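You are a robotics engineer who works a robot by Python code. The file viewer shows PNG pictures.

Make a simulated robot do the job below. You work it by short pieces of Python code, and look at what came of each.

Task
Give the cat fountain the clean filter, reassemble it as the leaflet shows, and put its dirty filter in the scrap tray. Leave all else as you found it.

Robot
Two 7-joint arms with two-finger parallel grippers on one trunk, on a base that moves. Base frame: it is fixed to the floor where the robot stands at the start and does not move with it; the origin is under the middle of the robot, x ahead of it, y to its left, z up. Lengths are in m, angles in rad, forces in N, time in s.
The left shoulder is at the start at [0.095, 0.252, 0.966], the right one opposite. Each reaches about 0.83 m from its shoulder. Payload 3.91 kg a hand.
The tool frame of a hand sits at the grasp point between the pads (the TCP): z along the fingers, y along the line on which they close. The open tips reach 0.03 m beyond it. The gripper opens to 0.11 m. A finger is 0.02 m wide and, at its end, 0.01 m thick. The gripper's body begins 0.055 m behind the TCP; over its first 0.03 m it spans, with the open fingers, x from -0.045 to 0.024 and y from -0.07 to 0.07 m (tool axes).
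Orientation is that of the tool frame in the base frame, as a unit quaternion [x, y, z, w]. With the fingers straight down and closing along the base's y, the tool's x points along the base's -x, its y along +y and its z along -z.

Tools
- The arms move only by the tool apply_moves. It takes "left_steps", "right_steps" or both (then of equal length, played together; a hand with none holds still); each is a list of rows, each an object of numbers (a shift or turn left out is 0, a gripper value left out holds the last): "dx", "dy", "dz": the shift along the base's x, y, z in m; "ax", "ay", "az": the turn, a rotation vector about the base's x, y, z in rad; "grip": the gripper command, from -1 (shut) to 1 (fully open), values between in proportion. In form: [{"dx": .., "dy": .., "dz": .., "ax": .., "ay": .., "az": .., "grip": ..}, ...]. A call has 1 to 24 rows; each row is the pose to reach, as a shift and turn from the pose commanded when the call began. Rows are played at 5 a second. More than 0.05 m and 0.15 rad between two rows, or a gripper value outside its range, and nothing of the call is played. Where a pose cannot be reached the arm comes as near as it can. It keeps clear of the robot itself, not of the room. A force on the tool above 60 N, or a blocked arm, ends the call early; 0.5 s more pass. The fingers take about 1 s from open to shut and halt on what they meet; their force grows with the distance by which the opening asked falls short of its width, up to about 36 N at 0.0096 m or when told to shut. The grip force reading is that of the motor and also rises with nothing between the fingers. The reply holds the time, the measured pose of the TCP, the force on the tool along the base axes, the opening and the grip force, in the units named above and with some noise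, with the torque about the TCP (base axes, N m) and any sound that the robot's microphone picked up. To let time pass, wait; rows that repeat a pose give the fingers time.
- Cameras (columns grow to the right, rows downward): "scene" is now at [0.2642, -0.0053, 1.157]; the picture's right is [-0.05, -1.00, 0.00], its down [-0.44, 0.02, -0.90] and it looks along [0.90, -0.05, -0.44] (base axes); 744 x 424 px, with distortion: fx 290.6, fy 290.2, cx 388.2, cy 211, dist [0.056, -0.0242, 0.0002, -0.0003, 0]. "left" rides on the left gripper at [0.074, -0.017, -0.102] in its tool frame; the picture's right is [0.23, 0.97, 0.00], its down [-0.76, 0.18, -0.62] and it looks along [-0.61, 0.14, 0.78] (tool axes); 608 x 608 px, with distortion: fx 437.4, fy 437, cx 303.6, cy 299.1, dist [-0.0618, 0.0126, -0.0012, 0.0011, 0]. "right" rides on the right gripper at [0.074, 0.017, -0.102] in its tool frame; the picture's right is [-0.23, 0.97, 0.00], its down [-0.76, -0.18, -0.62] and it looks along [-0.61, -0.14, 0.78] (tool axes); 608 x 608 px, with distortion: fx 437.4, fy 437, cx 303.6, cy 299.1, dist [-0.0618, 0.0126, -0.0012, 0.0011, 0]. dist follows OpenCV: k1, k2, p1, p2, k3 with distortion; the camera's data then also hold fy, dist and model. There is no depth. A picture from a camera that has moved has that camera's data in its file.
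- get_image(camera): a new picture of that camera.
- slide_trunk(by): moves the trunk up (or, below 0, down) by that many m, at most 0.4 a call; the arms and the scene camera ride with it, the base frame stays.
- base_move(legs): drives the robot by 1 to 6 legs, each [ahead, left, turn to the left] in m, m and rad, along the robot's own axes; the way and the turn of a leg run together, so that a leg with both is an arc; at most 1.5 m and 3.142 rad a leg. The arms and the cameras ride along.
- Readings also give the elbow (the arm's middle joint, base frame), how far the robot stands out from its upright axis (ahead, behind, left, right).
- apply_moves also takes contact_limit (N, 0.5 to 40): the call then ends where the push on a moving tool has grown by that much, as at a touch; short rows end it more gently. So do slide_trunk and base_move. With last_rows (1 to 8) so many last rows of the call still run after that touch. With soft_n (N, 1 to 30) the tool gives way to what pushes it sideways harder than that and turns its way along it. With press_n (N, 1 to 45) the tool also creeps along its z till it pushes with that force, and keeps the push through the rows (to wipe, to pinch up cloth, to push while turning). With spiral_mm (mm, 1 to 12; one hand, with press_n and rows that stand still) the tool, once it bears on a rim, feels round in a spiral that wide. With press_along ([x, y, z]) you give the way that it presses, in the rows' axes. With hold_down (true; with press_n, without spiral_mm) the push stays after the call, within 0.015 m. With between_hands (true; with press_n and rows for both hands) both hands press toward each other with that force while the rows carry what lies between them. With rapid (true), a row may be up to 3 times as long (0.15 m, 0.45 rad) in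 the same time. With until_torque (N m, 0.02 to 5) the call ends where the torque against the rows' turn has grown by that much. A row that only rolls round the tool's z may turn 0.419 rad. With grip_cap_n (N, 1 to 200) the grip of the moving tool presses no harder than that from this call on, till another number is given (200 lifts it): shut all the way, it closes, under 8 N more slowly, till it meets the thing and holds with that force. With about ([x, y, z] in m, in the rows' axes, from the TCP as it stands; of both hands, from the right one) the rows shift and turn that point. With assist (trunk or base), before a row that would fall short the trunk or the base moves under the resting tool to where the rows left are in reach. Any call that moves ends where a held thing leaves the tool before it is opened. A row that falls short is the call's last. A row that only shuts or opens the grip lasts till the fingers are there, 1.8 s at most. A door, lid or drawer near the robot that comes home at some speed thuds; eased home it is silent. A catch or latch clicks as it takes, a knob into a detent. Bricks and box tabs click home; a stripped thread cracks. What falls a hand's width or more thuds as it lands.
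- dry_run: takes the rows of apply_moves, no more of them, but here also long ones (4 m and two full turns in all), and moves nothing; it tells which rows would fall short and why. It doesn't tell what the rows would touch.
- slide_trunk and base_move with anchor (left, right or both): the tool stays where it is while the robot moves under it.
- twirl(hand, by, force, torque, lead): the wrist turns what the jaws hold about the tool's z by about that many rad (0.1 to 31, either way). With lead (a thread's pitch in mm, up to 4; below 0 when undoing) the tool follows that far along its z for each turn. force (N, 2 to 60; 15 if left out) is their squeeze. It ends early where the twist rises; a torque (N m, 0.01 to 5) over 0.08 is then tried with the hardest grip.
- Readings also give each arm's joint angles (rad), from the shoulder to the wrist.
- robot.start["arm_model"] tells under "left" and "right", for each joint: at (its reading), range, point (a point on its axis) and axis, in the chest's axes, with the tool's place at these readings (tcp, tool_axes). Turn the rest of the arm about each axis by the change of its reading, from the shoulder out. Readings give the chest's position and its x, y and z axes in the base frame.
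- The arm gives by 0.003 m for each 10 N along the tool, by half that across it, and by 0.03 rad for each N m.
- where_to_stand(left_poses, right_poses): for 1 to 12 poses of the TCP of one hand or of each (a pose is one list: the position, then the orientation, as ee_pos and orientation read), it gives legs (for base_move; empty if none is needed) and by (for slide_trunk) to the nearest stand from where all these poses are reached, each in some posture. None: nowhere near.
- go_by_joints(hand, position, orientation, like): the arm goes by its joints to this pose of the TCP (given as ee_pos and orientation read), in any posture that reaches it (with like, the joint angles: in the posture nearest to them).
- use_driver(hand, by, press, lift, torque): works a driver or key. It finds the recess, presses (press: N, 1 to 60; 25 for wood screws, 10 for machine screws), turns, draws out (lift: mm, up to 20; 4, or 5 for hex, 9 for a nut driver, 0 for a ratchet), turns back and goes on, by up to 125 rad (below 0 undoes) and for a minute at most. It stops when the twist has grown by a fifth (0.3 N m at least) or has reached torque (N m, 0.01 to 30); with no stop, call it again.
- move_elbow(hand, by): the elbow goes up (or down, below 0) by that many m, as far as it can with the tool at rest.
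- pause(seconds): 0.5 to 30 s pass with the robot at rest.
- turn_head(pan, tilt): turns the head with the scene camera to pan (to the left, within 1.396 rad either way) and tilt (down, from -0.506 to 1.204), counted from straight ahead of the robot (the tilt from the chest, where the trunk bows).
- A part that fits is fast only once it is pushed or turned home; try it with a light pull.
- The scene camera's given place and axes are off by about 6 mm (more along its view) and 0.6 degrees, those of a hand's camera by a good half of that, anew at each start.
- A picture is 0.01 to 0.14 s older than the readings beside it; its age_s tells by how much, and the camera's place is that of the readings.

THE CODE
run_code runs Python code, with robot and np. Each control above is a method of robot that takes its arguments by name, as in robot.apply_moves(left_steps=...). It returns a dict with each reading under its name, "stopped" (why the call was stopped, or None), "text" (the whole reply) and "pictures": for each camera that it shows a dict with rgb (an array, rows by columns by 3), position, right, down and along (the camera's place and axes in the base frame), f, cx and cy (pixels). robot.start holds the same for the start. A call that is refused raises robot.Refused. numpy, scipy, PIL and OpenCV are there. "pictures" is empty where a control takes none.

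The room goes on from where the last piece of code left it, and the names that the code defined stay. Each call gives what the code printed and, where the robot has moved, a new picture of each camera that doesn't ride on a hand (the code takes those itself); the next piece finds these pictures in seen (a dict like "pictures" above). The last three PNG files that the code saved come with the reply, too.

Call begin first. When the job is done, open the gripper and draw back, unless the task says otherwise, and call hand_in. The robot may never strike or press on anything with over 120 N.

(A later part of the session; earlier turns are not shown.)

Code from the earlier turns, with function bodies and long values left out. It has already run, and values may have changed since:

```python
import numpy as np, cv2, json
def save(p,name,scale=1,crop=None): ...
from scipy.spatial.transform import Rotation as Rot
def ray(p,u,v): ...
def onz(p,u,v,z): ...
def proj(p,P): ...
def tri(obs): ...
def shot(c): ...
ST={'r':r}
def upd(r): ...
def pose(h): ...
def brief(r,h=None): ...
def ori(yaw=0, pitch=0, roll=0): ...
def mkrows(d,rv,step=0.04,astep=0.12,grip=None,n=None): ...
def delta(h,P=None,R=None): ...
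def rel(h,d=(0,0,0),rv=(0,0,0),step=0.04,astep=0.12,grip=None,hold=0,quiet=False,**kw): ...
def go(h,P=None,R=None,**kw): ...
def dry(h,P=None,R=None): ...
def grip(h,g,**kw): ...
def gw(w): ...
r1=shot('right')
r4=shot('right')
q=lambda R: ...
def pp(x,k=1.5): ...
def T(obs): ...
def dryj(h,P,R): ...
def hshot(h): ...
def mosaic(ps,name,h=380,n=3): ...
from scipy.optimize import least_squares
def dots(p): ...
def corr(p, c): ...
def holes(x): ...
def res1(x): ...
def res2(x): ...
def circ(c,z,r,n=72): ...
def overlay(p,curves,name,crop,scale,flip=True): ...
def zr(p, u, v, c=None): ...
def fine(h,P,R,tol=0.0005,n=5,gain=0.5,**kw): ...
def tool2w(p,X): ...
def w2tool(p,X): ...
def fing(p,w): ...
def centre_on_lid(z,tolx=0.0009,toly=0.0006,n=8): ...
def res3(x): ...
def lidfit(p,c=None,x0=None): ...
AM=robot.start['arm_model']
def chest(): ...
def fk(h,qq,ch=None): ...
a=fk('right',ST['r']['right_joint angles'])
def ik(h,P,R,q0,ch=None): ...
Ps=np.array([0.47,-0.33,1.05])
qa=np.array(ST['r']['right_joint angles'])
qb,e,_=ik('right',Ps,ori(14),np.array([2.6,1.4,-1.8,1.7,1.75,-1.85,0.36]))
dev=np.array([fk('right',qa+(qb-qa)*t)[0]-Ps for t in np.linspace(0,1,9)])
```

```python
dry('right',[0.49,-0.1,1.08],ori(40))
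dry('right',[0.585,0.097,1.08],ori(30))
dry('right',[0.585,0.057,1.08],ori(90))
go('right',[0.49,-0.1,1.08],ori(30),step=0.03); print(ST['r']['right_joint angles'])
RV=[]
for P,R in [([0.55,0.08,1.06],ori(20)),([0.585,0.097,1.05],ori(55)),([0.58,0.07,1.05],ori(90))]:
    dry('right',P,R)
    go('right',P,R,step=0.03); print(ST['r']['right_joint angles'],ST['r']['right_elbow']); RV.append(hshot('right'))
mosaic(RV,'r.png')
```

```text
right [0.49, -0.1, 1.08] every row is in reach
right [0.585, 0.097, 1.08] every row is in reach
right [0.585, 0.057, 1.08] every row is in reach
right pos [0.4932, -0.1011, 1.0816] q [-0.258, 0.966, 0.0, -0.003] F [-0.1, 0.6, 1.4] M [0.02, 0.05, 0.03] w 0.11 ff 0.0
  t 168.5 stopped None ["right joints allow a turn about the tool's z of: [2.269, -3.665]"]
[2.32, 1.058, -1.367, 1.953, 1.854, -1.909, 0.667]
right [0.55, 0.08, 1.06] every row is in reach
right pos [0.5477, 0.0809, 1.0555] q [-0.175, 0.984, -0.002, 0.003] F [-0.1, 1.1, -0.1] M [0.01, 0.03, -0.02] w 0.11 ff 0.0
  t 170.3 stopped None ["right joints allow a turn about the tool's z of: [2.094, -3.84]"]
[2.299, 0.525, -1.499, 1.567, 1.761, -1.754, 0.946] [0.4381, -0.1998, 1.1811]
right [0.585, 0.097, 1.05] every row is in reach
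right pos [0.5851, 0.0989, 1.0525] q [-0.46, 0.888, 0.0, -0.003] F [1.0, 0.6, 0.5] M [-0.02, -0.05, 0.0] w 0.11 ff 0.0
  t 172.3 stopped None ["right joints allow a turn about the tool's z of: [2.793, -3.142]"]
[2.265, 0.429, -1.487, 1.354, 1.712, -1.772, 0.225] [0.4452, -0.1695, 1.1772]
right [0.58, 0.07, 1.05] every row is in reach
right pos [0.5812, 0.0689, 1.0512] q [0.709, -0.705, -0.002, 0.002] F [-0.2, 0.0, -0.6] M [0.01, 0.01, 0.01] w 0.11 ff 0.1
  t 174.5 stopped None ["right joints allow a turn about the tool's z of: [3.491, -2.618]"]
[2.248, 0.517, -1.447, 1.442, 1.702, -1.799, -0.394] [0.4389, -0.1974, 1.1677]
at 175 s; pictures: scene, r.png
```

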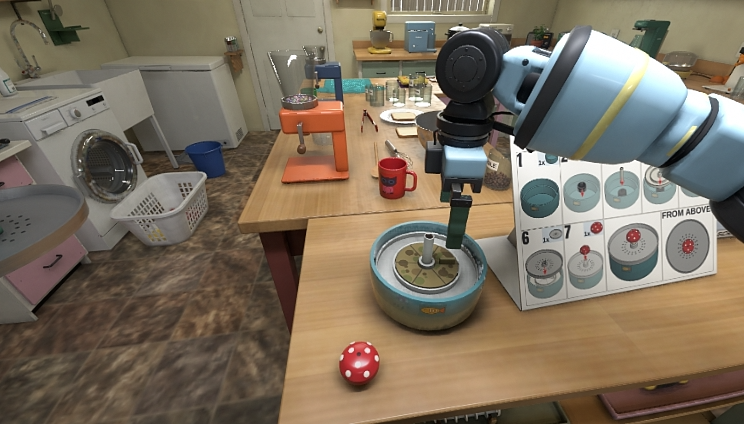

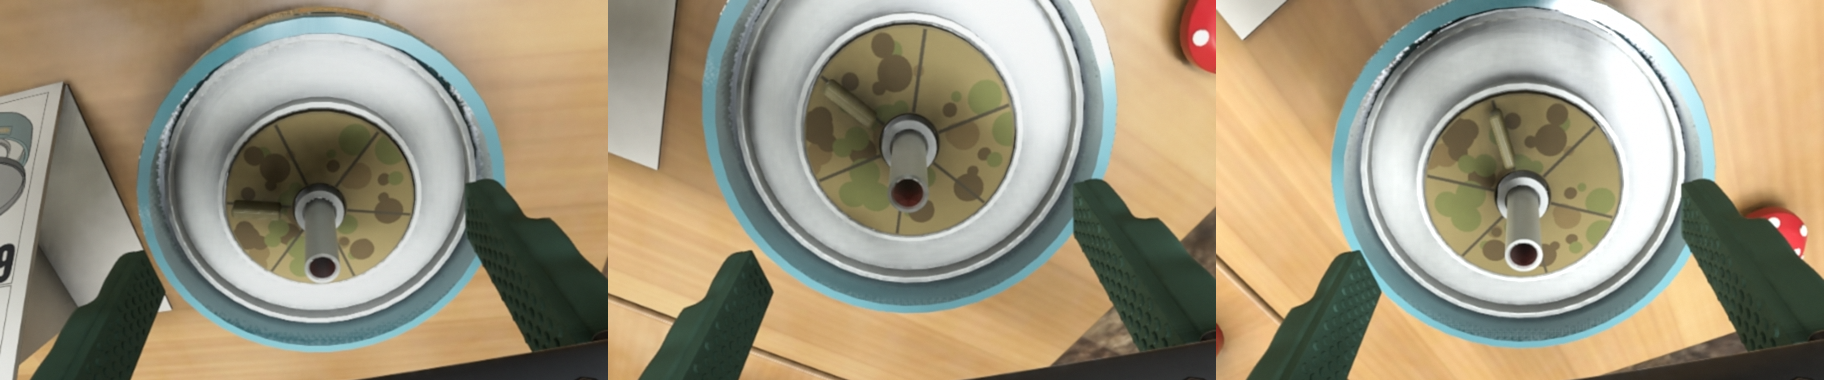

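```python
for P,R in [([0.53,0.06,1.03],ori(14,22)),([0.60,0.09,1.035],ori(-5,-8)),([0.585,0.062,1.005],ori(90))]:
    if R is not None and P[2]<1.01:
        go('right',[P[0],P[1],1.04],R,step=0.03,quiet=True)
        grip('right',gw(0.035))
    go('right',P,R,step=0.03); RV.append(hshot('right'))
for i in (3,4,5): save(RV[i]['rgb'][:380,130:510].copy(),f'r{i}.png',3)
```

```text
right pos [0.5302, 0.0583, 1.0282] q [-0.117, 0.974, 0.024, 0.19] F [0.0, -0.6, 0.6] M [0.01, 0.0, 0.02] w 0.11 ff 0.1
  t 177.7 stopped None ["right joints allow a turn about the tool's z of: [1.745, -4.189]"]
right pos [0.5995, 0.0918, 1.0368] q [0.042, 0.997, 0.002, -0.071] F [0.4, -0.7, 0.2] M [0.03, -0.01, -0.02] w 0.11 ff 0.0
  t 180.0 stopped None ["right joints allow a turn about the tool's z of: [1.92, -4.014]"]
right pos [0.5843, 0.0622, 1.0413] q [0.707, -0.707, -0.001, -0.001] F [-0.3, -0.4, -0.4] M [0.02, -0.02, -0.03] w 0.0354 ff 0.1
  t 184.6 stopped None ["right joints allow a turn about the tool's z of: [3.316, -2.618]"]
right pos [0.5852, 0.0617, 1.0035] q [0.707, -0.707, -0.001, -0.001] F [-1.1, 0.5, -0.8] M [0.01, 0.0, 0.0] w 0.0354 ff 0.1
  t 185.5 stopped None ["right joints allow a turn about the tool's z of: [3.316, -2.618]"]
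at 186 s; pictures: scene, r3.png, r4.png, r5.png
```

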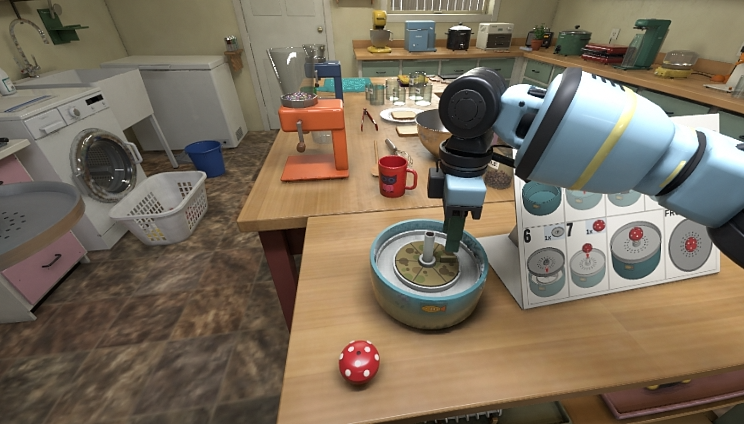

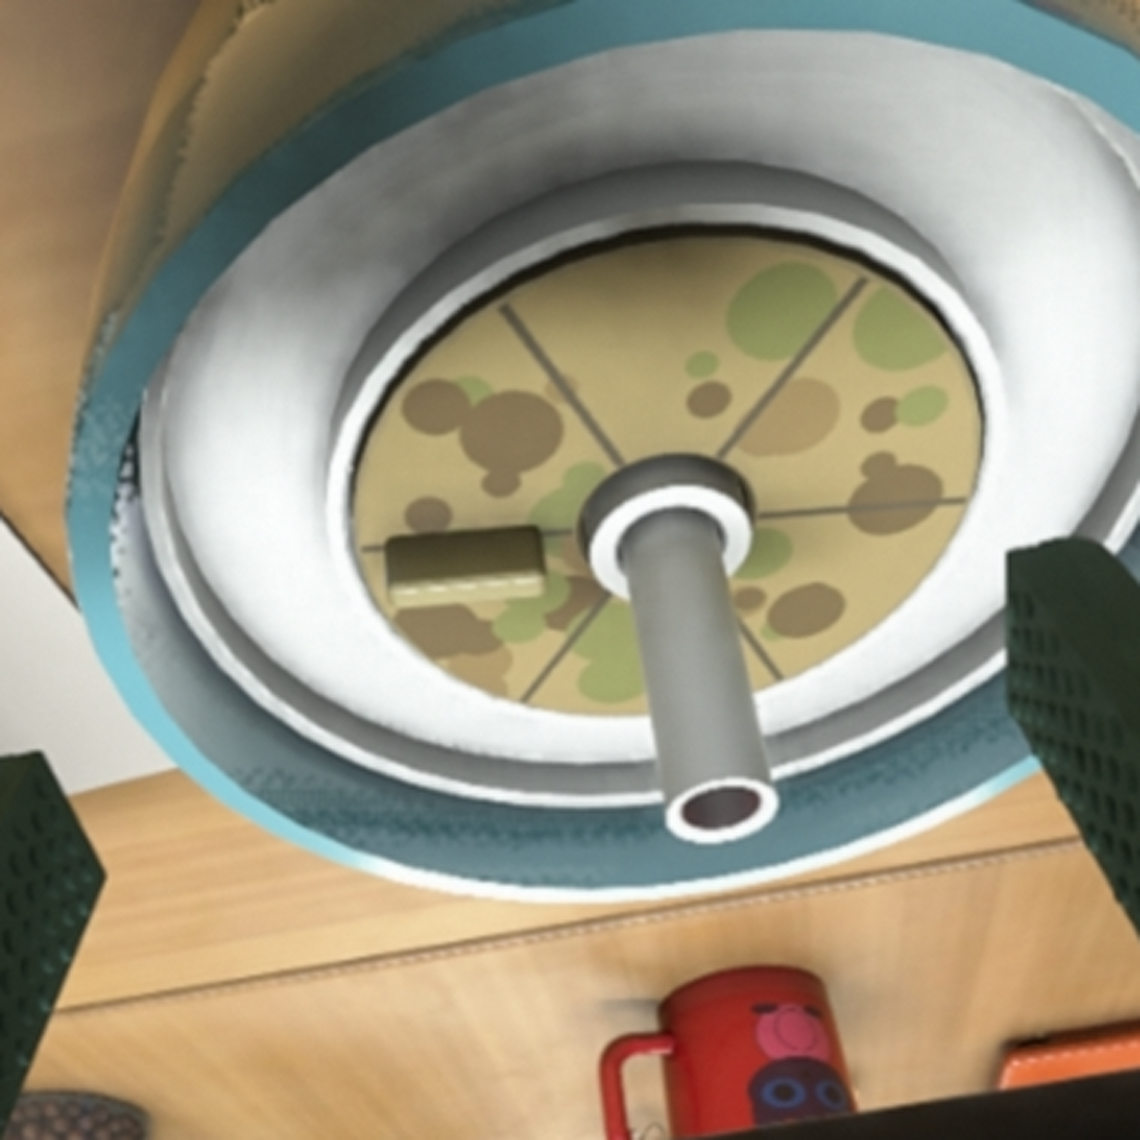

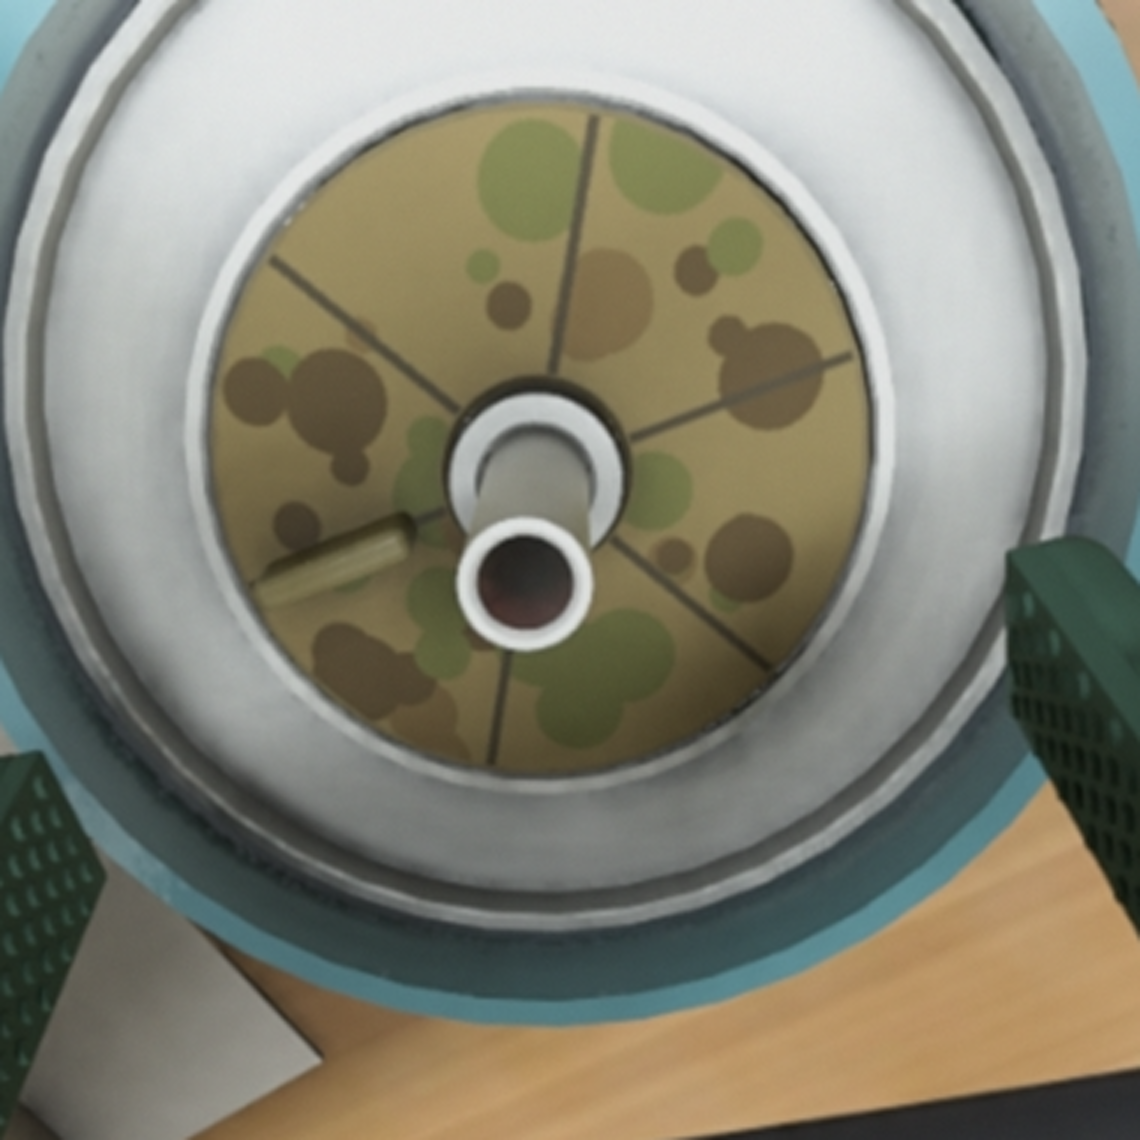

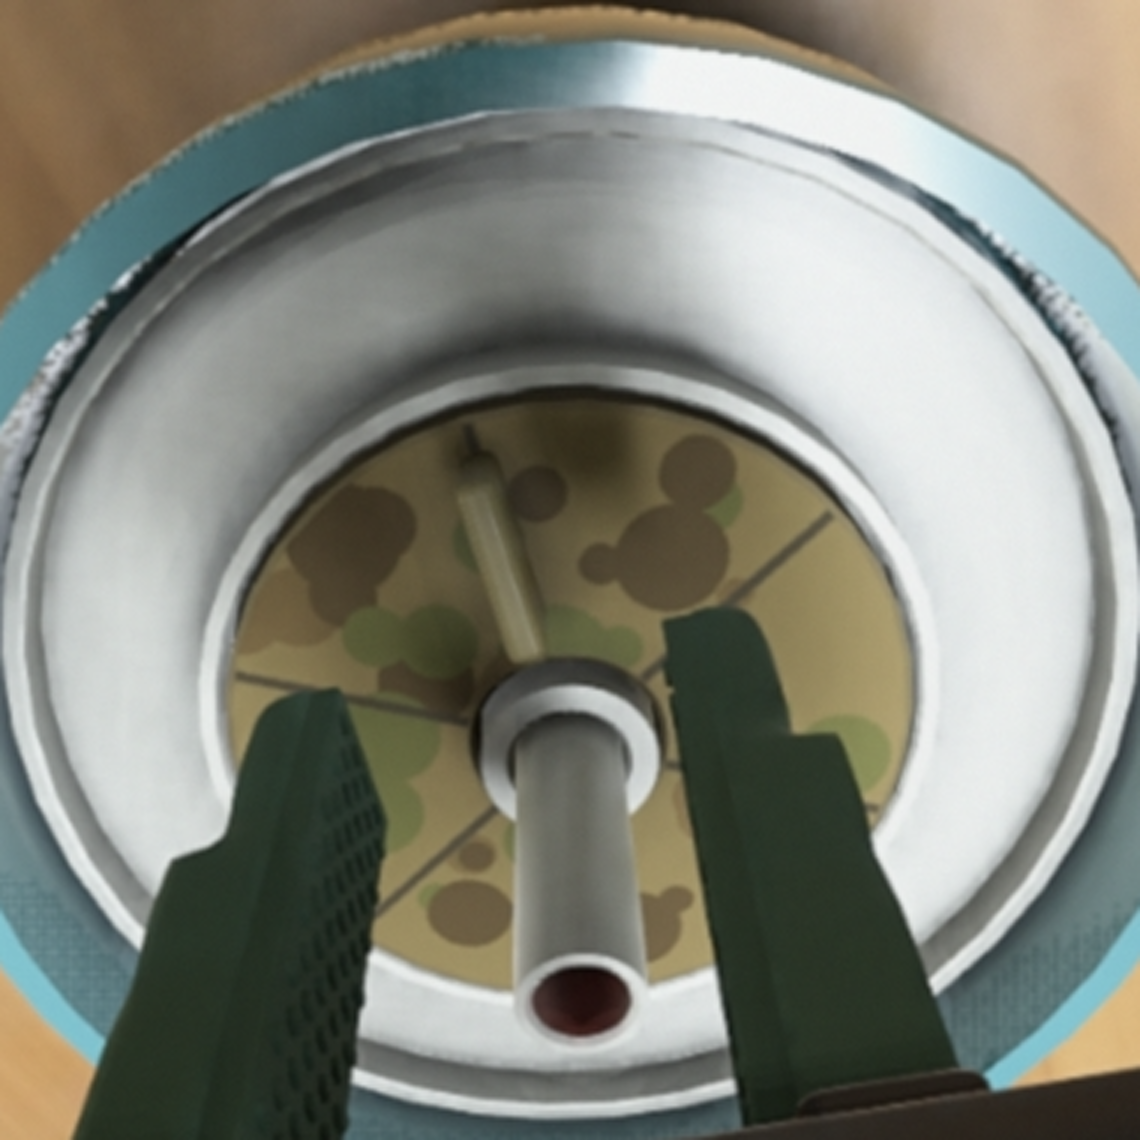

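```python
c3=lambda x,y:(130+pp(x,3),pp(y,3))
obs={'tube':{0:(321,267),1:(300,192),2:(308,255),3:c3(721,807),4:c3(525,582),5:c3(582,1002)},
'A':{0:(277,126),1:(316,29),2:(379,128),3:c3(503,306),4:c3(271,258),5:c3(831,514)},
'B':{0:(377,133),1:(396,105),2:(395,216),3:c3(864,280),4:c3(595,116),5:c3(877,808)},
'C':{0:(410,212),1:(375,203),2:(330,271),3:c3(966,500),4:c3(851,355)},
'D':{0:(354,274),3:c3(783,680),4:c3(770,666)},
'E':{2:(212,176),3:c3(524,702),4:c3(492,764),5:c3(238,676)},
'F':{3:c3(362,550),4:c3(250,588),5:c3(468,425)},
'd2':{3:c3(806,610),4:c3(749,557),5:c3(470,912)},
'd3':{3:c3(428,514),4:c3(297,525),5:c3(538,493)}}
names=list(obs)
X0=np.array([tri([(RV[i],*uv) for i,uv in obs[n].items()])[0] for n in names]); print(np.round(X0,4))
fo=[(5,[0.01,-0.0187,0.03],c3(336,689)),(5,[0.01,0.0187,0.03],c3(665,621)),(5,[-0.01,-0.0187,0.03],c3(385,826)),
    (4,[0.01,-0.056,0.03],c3(42,753)),(4,[-0.01,-0.056,0.03],c3(104,878)),(4,[0.01,0.056,0.03],c3(1006,555)),(4,[-0.01,0.056,0.03],c3(1009,712))]
def resR(x):
    c=x[:6]; X=x[6:].reshape(-1,3); pcs=[corr(p,c) for p in RV]; out=[]
    for k,n in enumerate(names):
        for i,uv in obs[n].items(): out+=list(proj(pcs[i],X[k])[0]-uv)
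    for i,Xt,uv in fo: out+=list(0.7*(proj(pcs[i],tool2w(RV[i],Xt))[0]-uv))
    out+=list(c[:3]/0.006)+list(c[3:]/0.003)+[(X[0,2]-0.985)*2000]
    return np.array(out)
fR=least_squares(resR,np.r_[np.zeros(6),X0.ravel()],x_scale=0.001); CR=fR.x[:6].copy(); XR=fR.x[6:].reshape(-1,3)
np.set_printoptions(suppress=True)
print(np.round(CR,4),np.median(abs(fR.fun)),np.round(fR.fun[-21:-7],1)); 
for n,X in zip(names,XR): print(n,np.round(X,4),round(np.hypot(*(X[:2]-XR[1:7,:2].mean(0))),4),round(np.degrees(np.arctan2(*(X[:2]-XR[1:7,:2].mean(0))[::-1])),1))
print('centre',XR[1:7].mean(0))
RC=[corr(p,CR) for p in RV]
print('tab top outer',tri([(RC[3],*c3(393,602)),(RC[4],*c3(262,600)),(RC[5],*c3(478,488))]))
print('tab top inner',tri([(RC[3],*c3(543,588)),(RC[4],*c3(406,541)),(RC[5],*c3(530,660))]))
```

```text
[[0.5851 0.0942 0.9904]
 [0.5421 0.0659 0.931 ]
 [0.5393 0.1176 0.9306]
 [0.5824 0.147  0.9306]
 [0.629  0.1234 0.931 ]
 [0.6313 0.0711 0.9321]
 [0.5884 0.0418 0.9312]
 [0.6087 0.1238 0.9308]
 [0.5812 0.0534 0.9305]]
[ 0.0015 -0.0086 -0.0001  0.0018 -0.0024 -0.0011] 0.629216579372769 [-1.2  0.3 -2.1  0.4 -0.6  0.9  1.4 -0.6  3.1  0.6  3.4 -2.1  2.9 -1.3]
tube [0.5845 0.0944 0.9859] 0.0002 50.9
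A [0.5405 0.0652 0.9263] 0.0527 -146.5
B [0.5379 0.1179 0.9257] 0.0522 153.0
C [0.5818 0.1475 0.9258] 0.0534 92.9
D [0.6275 0.1235 0.9282] 0.052 34.1
E [0.6318 0.0704 0.9268] 0.053 -26.7
F [0.5872 0.041  0.927 ] 0.0534 -87.0
d2 [0.6085 0.1243 0.9262] 0.0385 51.4
d3 [0.5801 0.0528 0.9263] 0.0417 -96.0
centre [0.5844372  0.09424828 0.926626  ]
tab top outer (array([0.58703147, 0.04588594, 0.93919336]), [0.0005, 0.0006, 0.0011])
tab top inner (array([0.5856763 , 0.07181183, 0.93885927]), [0.0005, 0.0004, 0.0006])
at 186 s; pictures: none, as the robot has not moved
```

```python
RT=ori(93)
go('right',[0.5863,0.0585,0.985],RT,step=0.01,grip=gw(0.024),hold=1)
go('right',[0.5863,0.0585,0.963],RT,step=0.004,contact_limit=3)
f0=hshot('right')
def fing(p,w): return [np.array([tool2w(p,[x,s*w/2,z]) for z in np.linspace(-0.02,0.03,15)]) for x in (-0.01,0.01) for s in (-1,1)]
overlay(corr(f0,CR),[np.linspace([0.58703,0.04589,0.939],[0.58568,0.07181,0.939],15),np.array([tool2w(f0,[x,0,f0['tcp'][2]-0.939]) for x in np.linspace(-0.01,0.01,3)])]+fing(f0,0.026),'r.png',(190,130,430,380),4,flip=False);
```

```text
right pos [0.5876, 0.0579, 0.9846] q [0.725, -0.689, 0.003, 0.002] F [0.8, -0.4, -0.7] M [-0.04, 0.0, 0.02] w 0.0241 ff 0.0
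  t 186.7 stopped None ["right joints allow a turn about the tool's z of: [3.491, -2.443]"]
right pos [0.585, 0.0592, 0.9628] q [0.728, -0.686, -0.002, 0.0] F [0.0, 0.6, -0.3] M [0.04, -0.03, 0.02] w 0.0241 ff 0.1
  t 188.3 stopped None ["right joints allow a turn about the tool's z of: [3.316, -2.443]"]
at 189 s; pictures: scene, r.png
```

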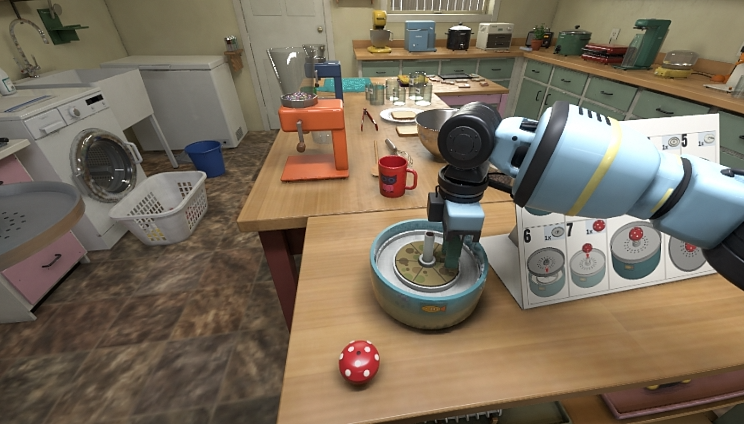

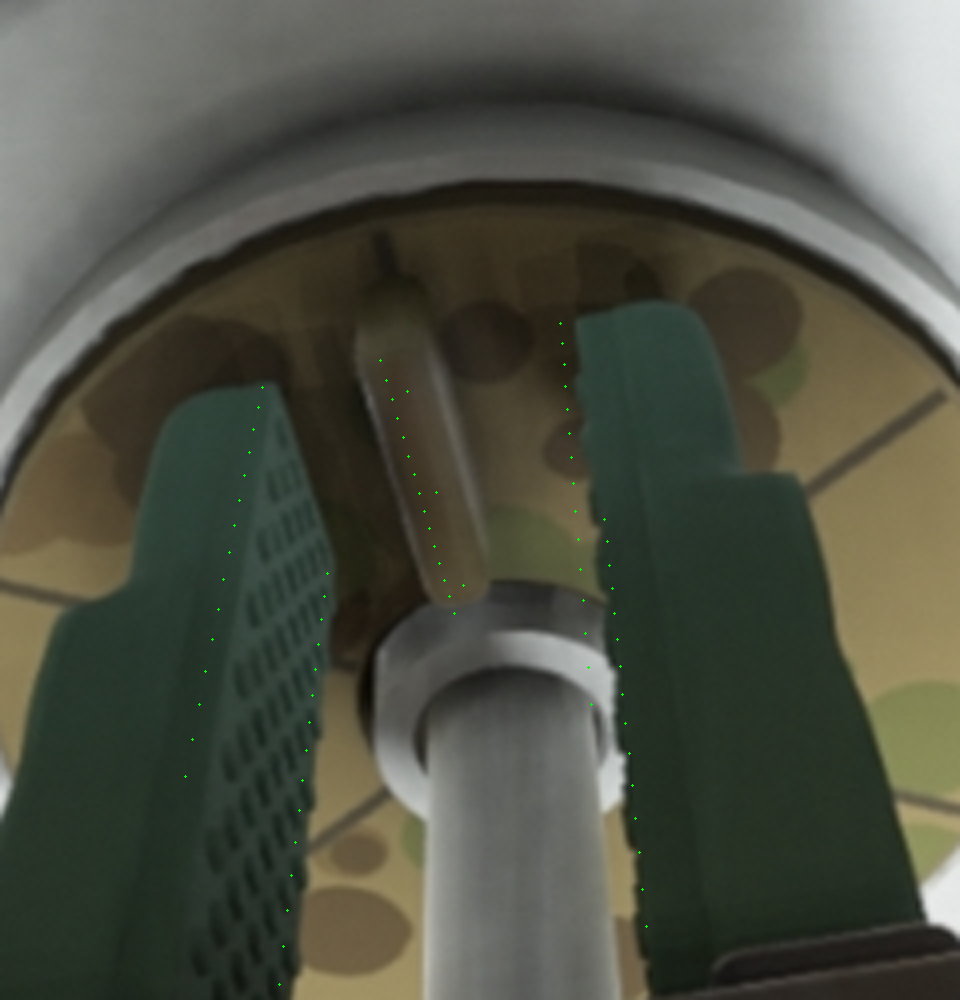

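```python
r=rel('right',[0.0005,0,-0.009],step=0.001,contact_limit=2.5)
r=rel('right',[0,0,0.001],hold=1)
f1=hshot('right')
overlay(corr(f1,CR),[np.array([tool2w(f1,[x,0.001,f1['tcp'][2]-0.939]) for x in np.linspace(-0.01,0.01,9)])],'r.png',(190,130,430,380),4,flip=False);
```

```text
right pos [0.5856, 0.0588, 0.9544] q [0.728, -0.686, -0.001, 0.0] F [-0.2, -0.8, 1.8] M [-0.01, -0.01, 0.02] w 0.0241 ff 0.0
  t 191.1 stopped None ["right joints allow a turn about the tool's z of: [3.316, -2.443]"]
right pos [0.5856, 0.0588, 0.9544] q [0.728, -0.686, -0.002, 0.001] F [-0.3, 0.3, 0.1] M [0.03, -0.02, -0.02] w 0.0241 ff 0.1
  t 191.6 stopped None ["right joints allow a turn about the tool's z of: [3.316, -2.443]"]
at 192 s; pictures: scene, r.png
```

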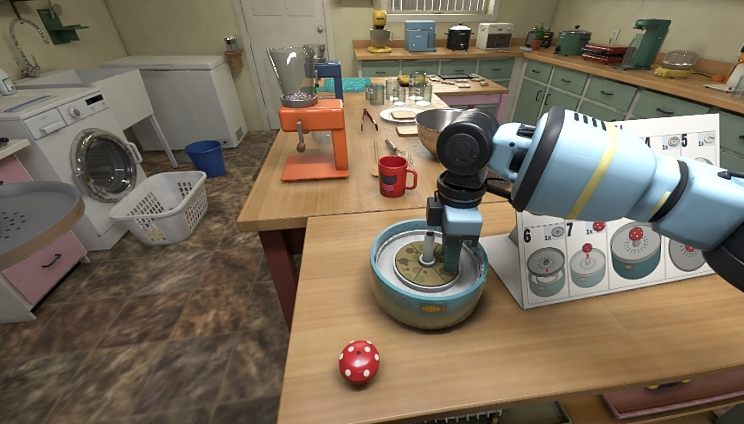

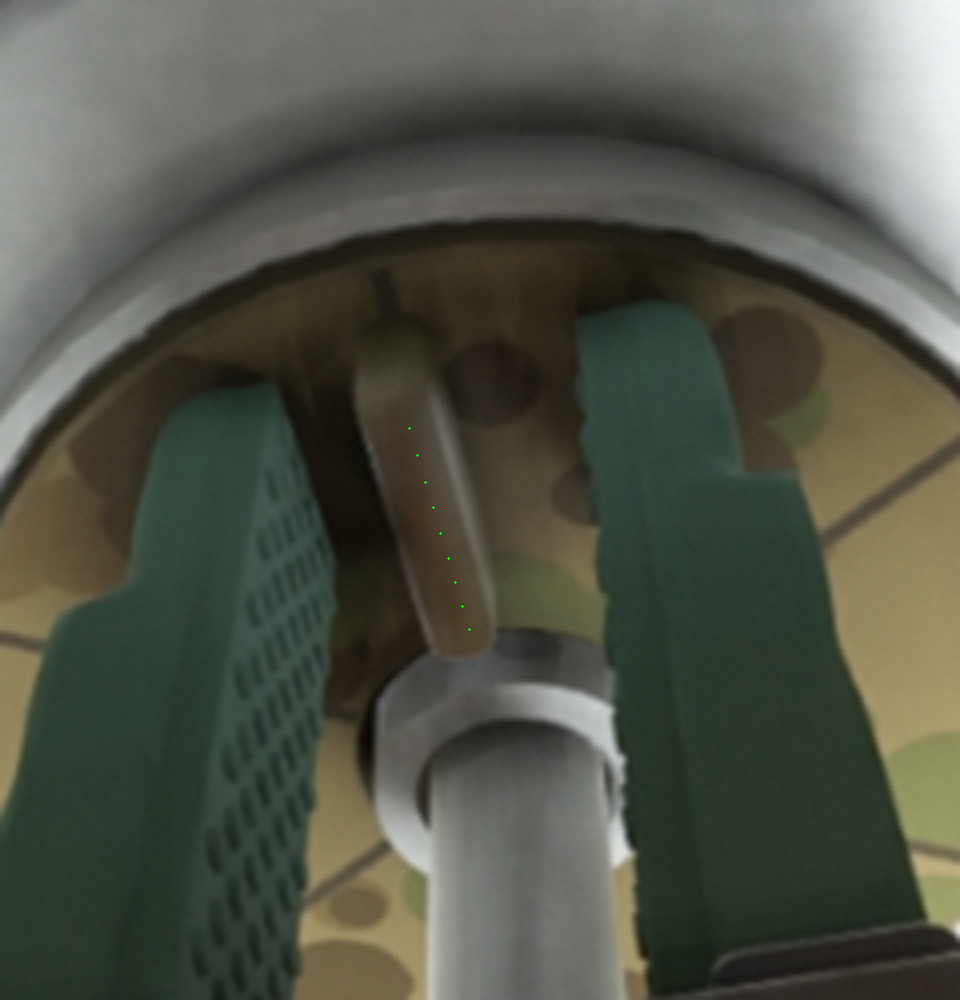

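```python
rel('right',[0,0,0.001],hold=1)
grip('right',gw(0.012))
grip('right',-1,grip_cap_n=25)
f2=hshot('right'); brief(ST['r'],'right'); PF=f2['tcp'].copy(); RFg=f2['R']
r=rel('right',[0,0,0.008],step=0.001,hold=2,contact_limit=5)
f3_=hshot('right')
save(np.hstack([f2['rgb'][60:400,110:510],f3_['rgb'][60:400,110:510]]),'r.png',2.2)
s=shot('scene'); save(s,'a.png',6,(360,200,500,340))
```

```text
right pos [0.587, 0.0599, 0.9562] q [0.728, -0.686, -0.002, 0.001] F [0.4, 0.6, 0.0] M [0.01, -0.01, -0.03] w 0.0241 ff 0.1
  t 192.7 stopped None ["right joints allow a turn about the tool's z of: [3.316, -2.443]"]
right pos [0.5871, 0.0598, 0.9563] q [0.728, -0.686, -0.002, 0.001] F [0.7, 0.9, 0.2] M [0.0, 0.01, 0.01] w 0.0124 ff 0.0
  t 193.2 stopped None ["right joints allow a turn about the tool's z of: [3.316, -2.443]"]
right pos [0.5873, 0.06, 0.9562] q [0.728, -0.686, -0.002, 0.001] F [0.2, -0.6, -0.2] M [-0.02, 0.02, 0.03] w 0.0048 ff 22.0
  t 194.4 stopped None ["right joints allow a turn about the tool's z of: [3.316, -2.443]"]
right pos [0.5873, 0.06, 0.9562] q [0.728, -0.686, -0.002, 0.001] F [0.0, 0.5, 0.1] M [0.0, -0.08, 0.01] w 0.0048 ff 21.9
  t 194.9 stopped None []
right pos [0.5862, 0.0591, 0.9655] q [0.728, -0.686, -0.002, 0.001] F [-0.3, 0.3, 0.0] M [0.0, -0.01, 0.0] w 0.0048 ff 22.0
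  t 197.1 stopped None ["right joints allow a turn about the tool's z of: [3.316, -2.443]"]
at 198 s; pictures: scene, r.png, a.png
```

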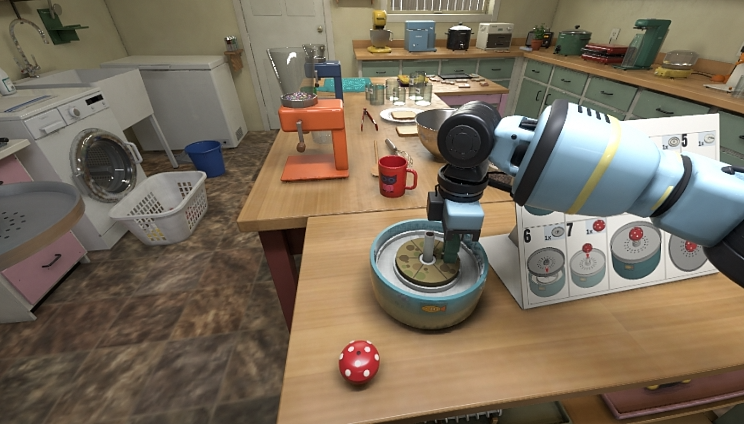

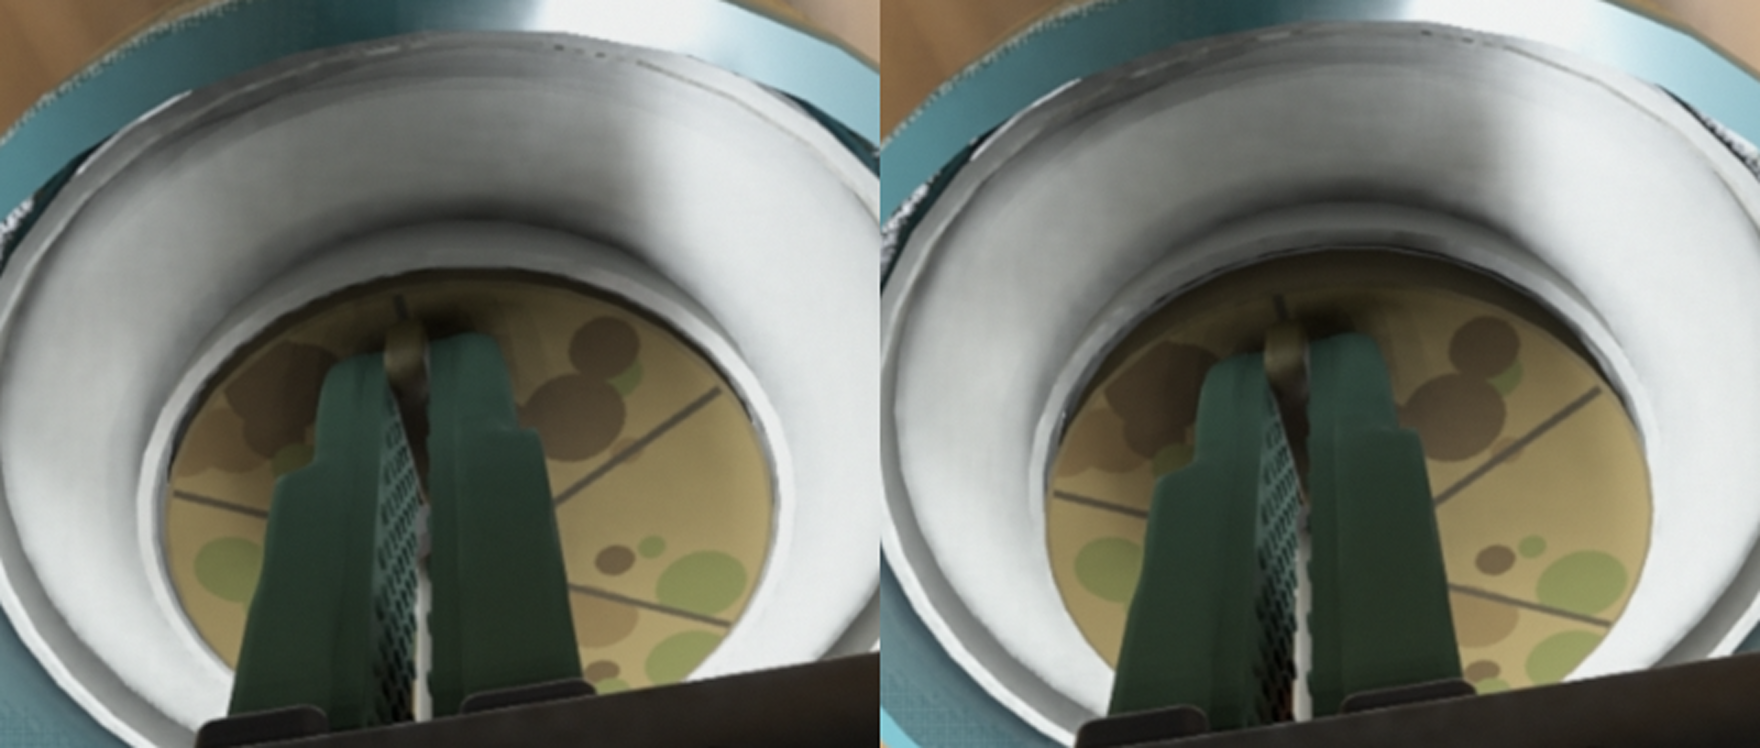

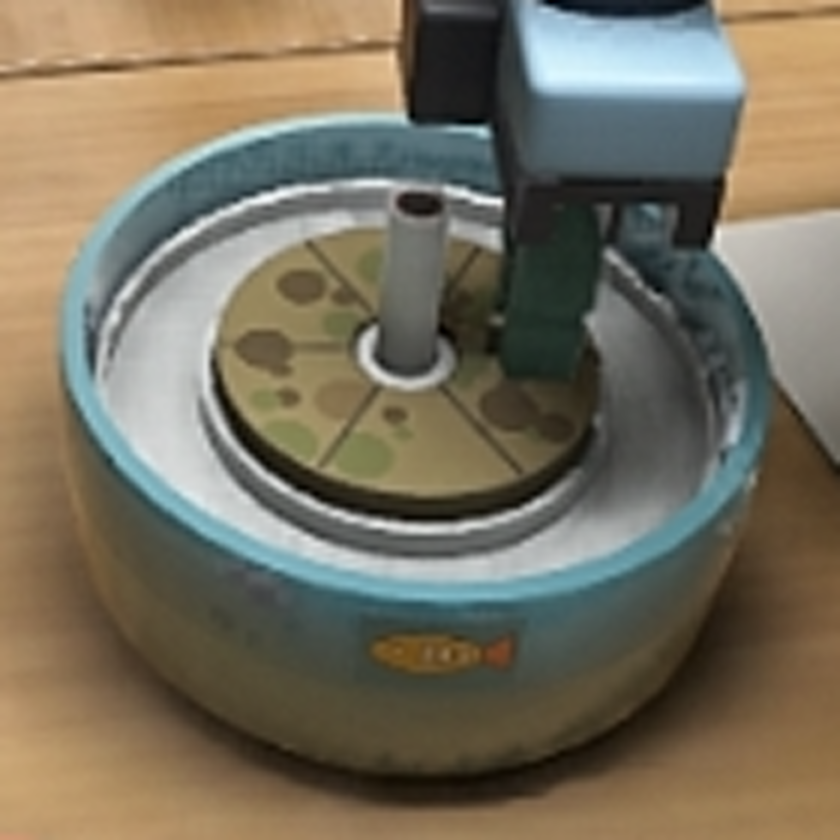

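```python
FL=[f2,f3_]; FS=[]
for dz,st in ((0.012,0.002),(0.03,0.004),(0.025,0.004),(0.025,0.005)):
    r=rel('right',[0,0,dz],step=st,contact_limit=4)
    FL.append(hshot('right')); FS.append(shot('scene'))
    if r['stopped']: break
save(np.hstack([p['rgb'][170:330,365:495] for p in FS]),'a.png',3.4)
save(FL[-1],'r.png')
```

```text
right pos [0.5859, 0.0606, 0.9778] q [0.728, -0.686, -0.002, 0.001] F [-0.3, -0.2, -0.5] M [-0.02, 0.0, 0.02] w 0.0048 ff 21.5
  t 199.2 stopped None ["right joints allow a turn about the tool's z of: [3.491, -2.443]"]
right pos [0.5858, 0.0588, 1.0066] q [0.728, -0.686, -0.002, 0.001] F [-0.4, 0.1, -0.5] M [-0.02, -0.02, 0.03] w 0.0048 ff 21.7
  t 201.8 stopped None ["right joints allow a turn about the tool's z of: [3.491, -2.443]"]
right pos [0.5854, 0.0592, 1.0312] q [0.728, -0.686, -0.002, 0.001] F [0.1, 0.3, -0.8] M [0.0, -0.03, 0.01] w 0.0048 ff 21.6
  t 204.1 stopped None ["right joints allow a turn about the tool's z of: [3.491, -2.443]"]
right pos [0.5858, 0.0602, 1.0566] q [0.728, -0.686, -0.002, 0.001] F [0.5, -0.4, -0.2] M [-0.01, 0.03, 0.01] w 0.0048 ff 21.7
  t 206.1 stopped None ["right joints allow a turn about the tool's z of: [3.491, -2.443]"]
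at 207 s; pictures: scene, a.png, r.png
```

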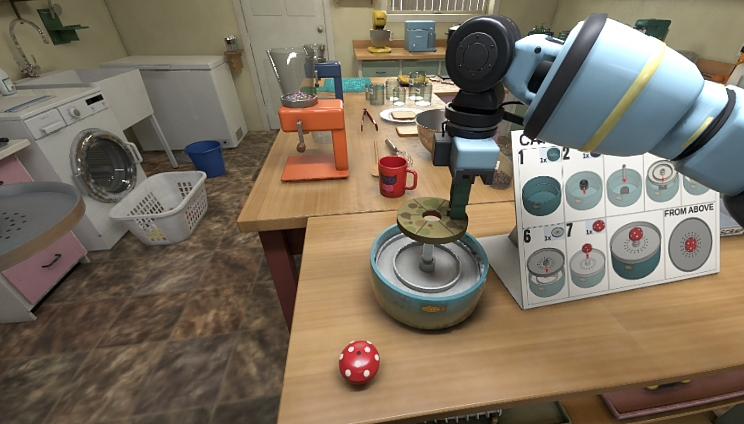

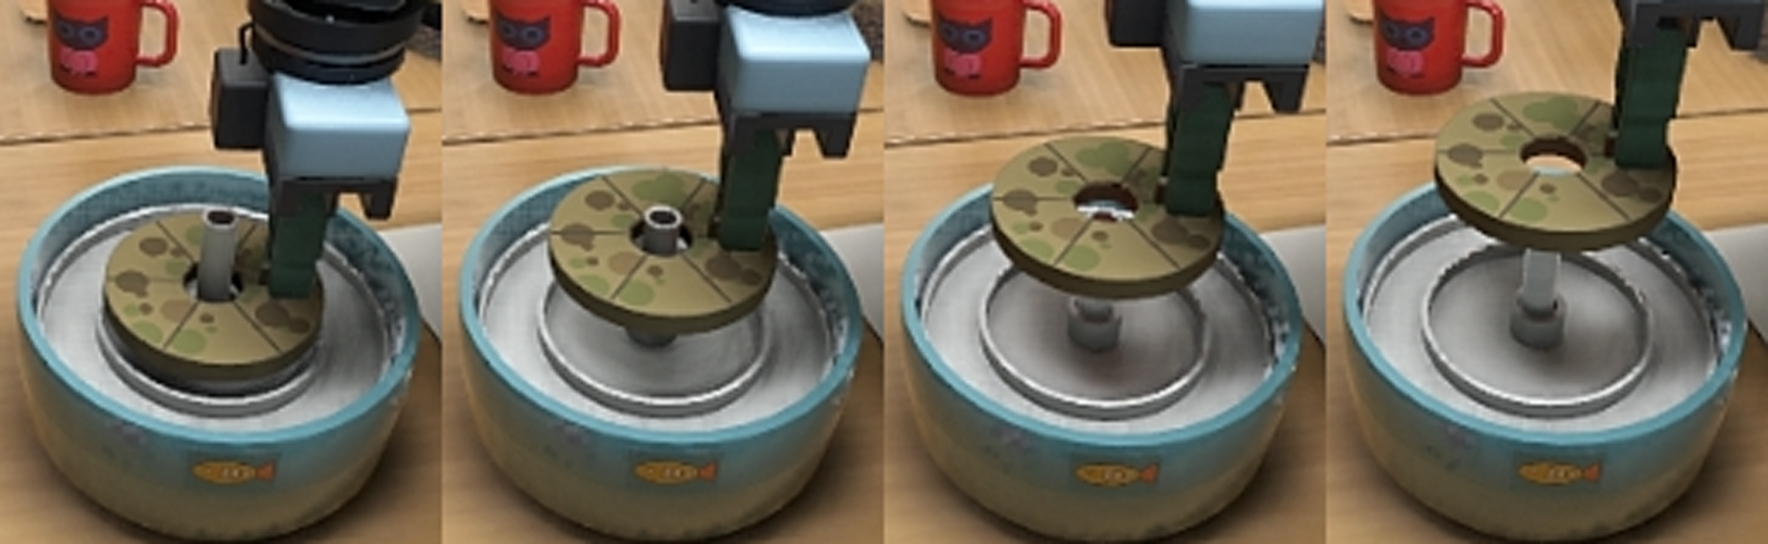

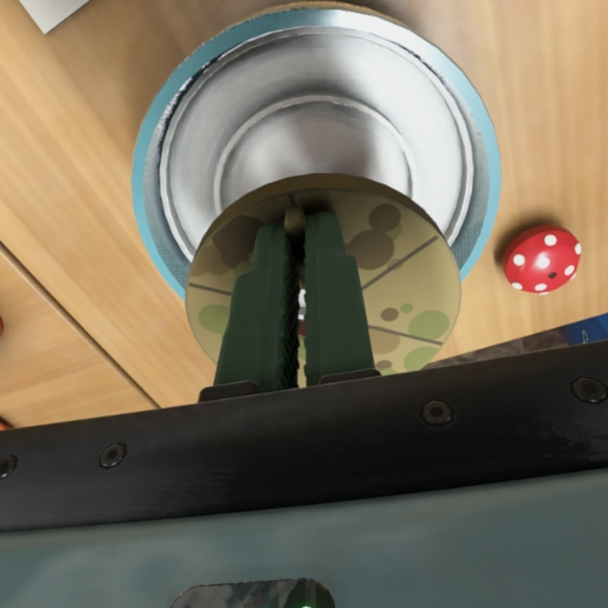

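```python
go('right',[0.50,0.0,1.075],ori(60),step=0.025,quiet=True)
go('right',[0.48,-0.20,1.075],ori(14),step=0.025)
dry('left',[0.36,0.58,1.10],None)
go('left',[0.36,0.58,1.10],None,step=0.02)
r=upd(robot.base_move(legs=[[0.0,-0.52,0]]));print(r['text'])
r=upd(robot.turn_head(pan=-0.3,tilt=0.6))
```

```text
right pos [0.4807, -0.2007, 1.0752] q [-0.123, 0.992, 0.001, 0.001] F [-0.9, 0.4, -0.3] M [-0.03, 0.07, -0.01] w 0.0048 ff 22.0
  t 210.2 stopped None ["right joints allow a turn about the tool's z of: [2.269, -3.665]"]
left [0.36, 0.58, 1.1] every row is in reach
left pos [0.3618, 0.5817, 1.1002] q [-0.119, 0.993, 0.003, 0.0] F [0.7, 0.0, -0.7] M [-0.01, -0.03, 0.0] w 0.0288 ff 24.8
  t 211.4 stopped None ["left joints allow a turn about the tool's z of: [3.665, -2.269]"]
time_s: 216.2
left_ee_pos: [0.4787, 0.0805, 1.1008]
left_orientation: [-0.122, 0.993, 0.003, 0.001]
left_force: [-0.2, -0.3, -1.0]
left_moment: [0.01, -0.01, 0.01]
left_grip_width: 0.0288
left_finger_force: 24.4
left_joint angles: [2.571, 1.119, -1.656, 1.742, 1.845, -1.887, 0.661]
left_elbow: [0.2022, 0.171, 1.1899]
right_ee_pos: [0.6043, -0.7002, 1.0735]
right_orientation: [-0.128, 0.992, 0.001, 0.001]
right_force: [0.4, -1.1, 0.3]
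right_moment: [0.04, 0.0, 0.0]
right_grip_width: 0.0048
right_finger_force: 21.9
right_joint angles: [2.426, 1.326, -1.468, 1.99, 1.836, -1.929, 0.698]
right_elbow: [0.4139, -0.9168, 1.1502]
trunk travel left (down, up): [-0.373, 0.142]
robot x, y, heading: [0.114, -0.4062, 0.237]
stands out: [0.521, 0.3, 0.606, 0.637]
chest position: [0.1654, -0.3926, 1.1184]
chest axes: [[0.8484, 0.2075, -0.4871], [-0.2371, 0.9715, 0.0008], [0.4733, 0.1148, 0.8734]]
head pan, tilt: [-0.148, 0.6]
at 217 s; pictures: scene
```

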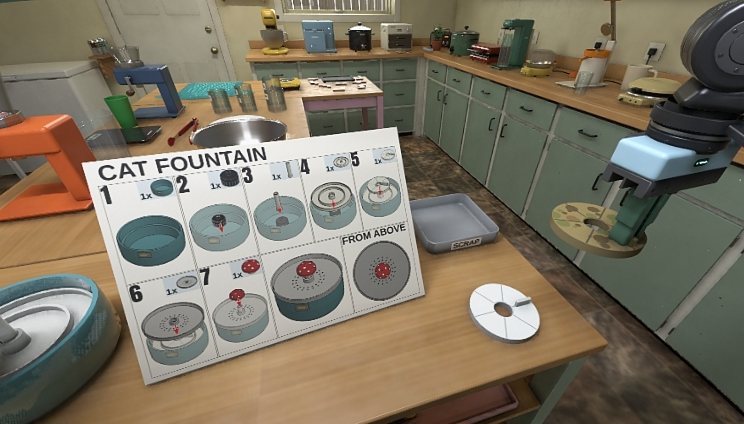

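```python
s9=shot('scene'); save(s9,'a.png',6,(390,170,560,360))
r1c=corr(r1,CR); r4c=corr(r4,CR)
print('leaf br',T([(r1c,630,322,1.5),(r4c,571,41,1.5)]))
print('label',T([(r1c,441,543,1.5),(r4c,312,251,1.5)]),T([(r1c,537,511,1.5),(r4c,423,235,1.5)]))
print('filter spoke',T([(r1c,396,390,1.5),(r4c,298,50,1.5)]),T([(r1c,477,355,1.5),(r4c,403,32,1.5)]))
for zz in (0.89,0.90):
    W=np.array([onz(r4c,pp(a),pp(b),zz) for a,b in [(246,268),(504,233),(517,394),(318,420)]]); print(np.round(W,3),W.mean(0))
    W=np.array([onz(s9,a,b,zz) for a,b in [(430,246),(500,230),(464,193)]]); print(np.round(W,3),(W[0]+W[2])/2)
dry('right',[0.85,-0.57,0.96],ori(14));dry('right',[0.85,-0.57,0.90],ori(14))
```

```text
leaf br (array([ 0.6808, -0.471 ,  0.853 ]), [0.0001, 0.0001])
label (array([ 0.8058, -0.6173,  0.8832]), [0.0008, 0.0008]) (array([ 0.789 , -0.5468,  0.8852]), [0.0003, 0.0003])
filter spoke (array([ 0.6865, -0.6155,  0.8672]), [0.0002, 0.0002]) (array([ 0.6755, -0.5622,  0.8653]), [0.0004, 0.0004])
[[ 0.814 -0.66   0.89 ]
 [ 0.781 -0.497  0.89 ]
 [ 0.949 -0.46   0.89 ]
 [ 0.986 -0.629  0.89 ]] [ 0.88277811 -0.56151299  0.89      ]
[[ 0.784 -0.495  0.89 ]
 [ 0.829 -0.661  0.89 ]
 [ 0.993 -0.625  0.89 ]] [ 0.88864229 -0.56015357  0.89      ]
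[[ 0.805 -0.658  0.9  ]
 [ 0.773 -0.499  0.9  ]
 [ 0.936 -0.463  0.9  ]
 [ 0.972 -0.627  0.9  ]] [ 0.87152379 -0.56186832  0.9       ]
[[ 0.773 -0.492  0.9  ]
 [ 0.817 -0.654  0.9  ]
 [ 0.977 -0.619  0.9  ]] [ 0.87480383 -0.55569462  0.9       ]
right [0.85, -0.57, 0.96] every row is in reach
right [0.85, -0.57, 0.9] every row is in reach
at 217 s; pictures: scene, a.png
```

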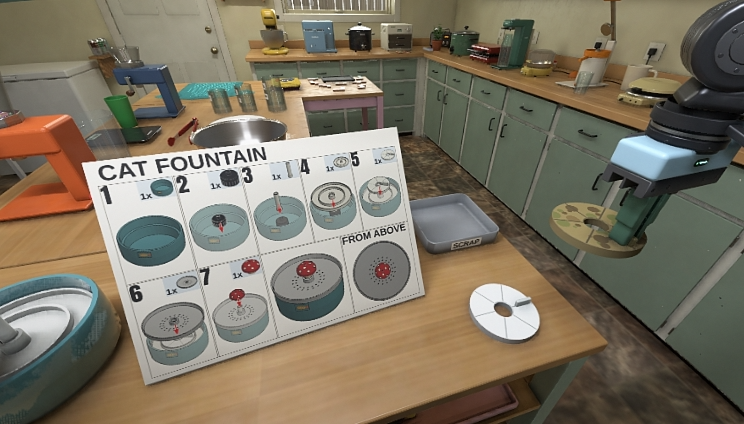

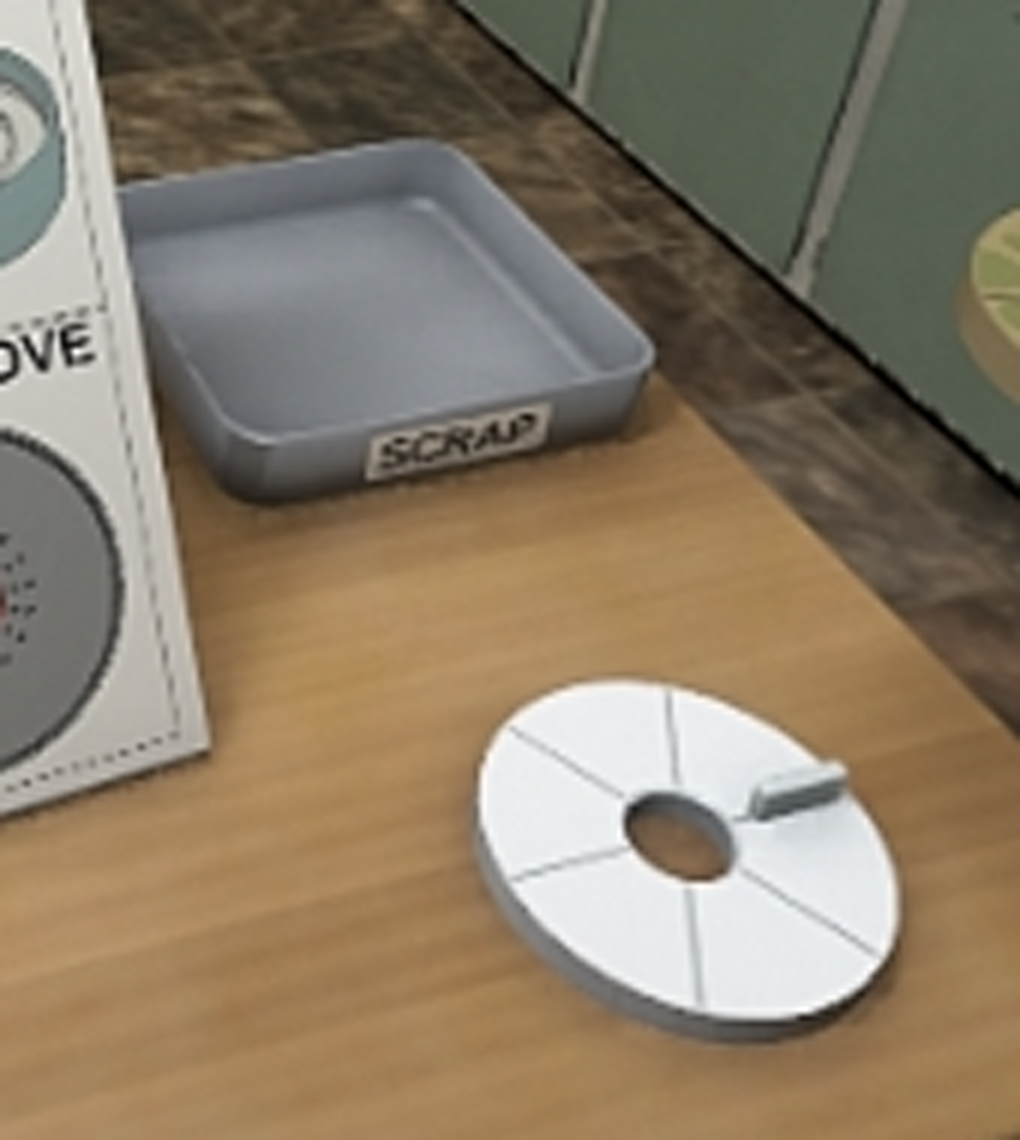

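```python
go('right',[0.70,-0.63,1.02],ori(14),step=0.025,quiet=True)
go('right',[0.8475,-0.571,0.96],ori(14),step=0.02); print(ST['r']['right_joint angles'],ST['r']['right_elbow'])
p=hshot('right'); save(p,'r.png',1.5)
s=shot('scene'); save(s,'a.png',5,(370,120,560,300))
```

```text
right pos [0.8502, -0.5728, 0.9592] q [-0.119, 0.993, 0.0, -0.001] F [0.7, -0.3, 0.3] M [0.02, 0.05, -0.03] w 0.0048 ff 22.2
  t 221.5 stopped None ["right joints allow a turn about the tool's z of: [2.618, -3.142]"]
[2.138, 0.522, -1.552, 0.794, 1.574, -1.644, 0.274] [0.5691, -0.694, 1.1277]
at 222 s; pictures: scene, r.png, a.png
```

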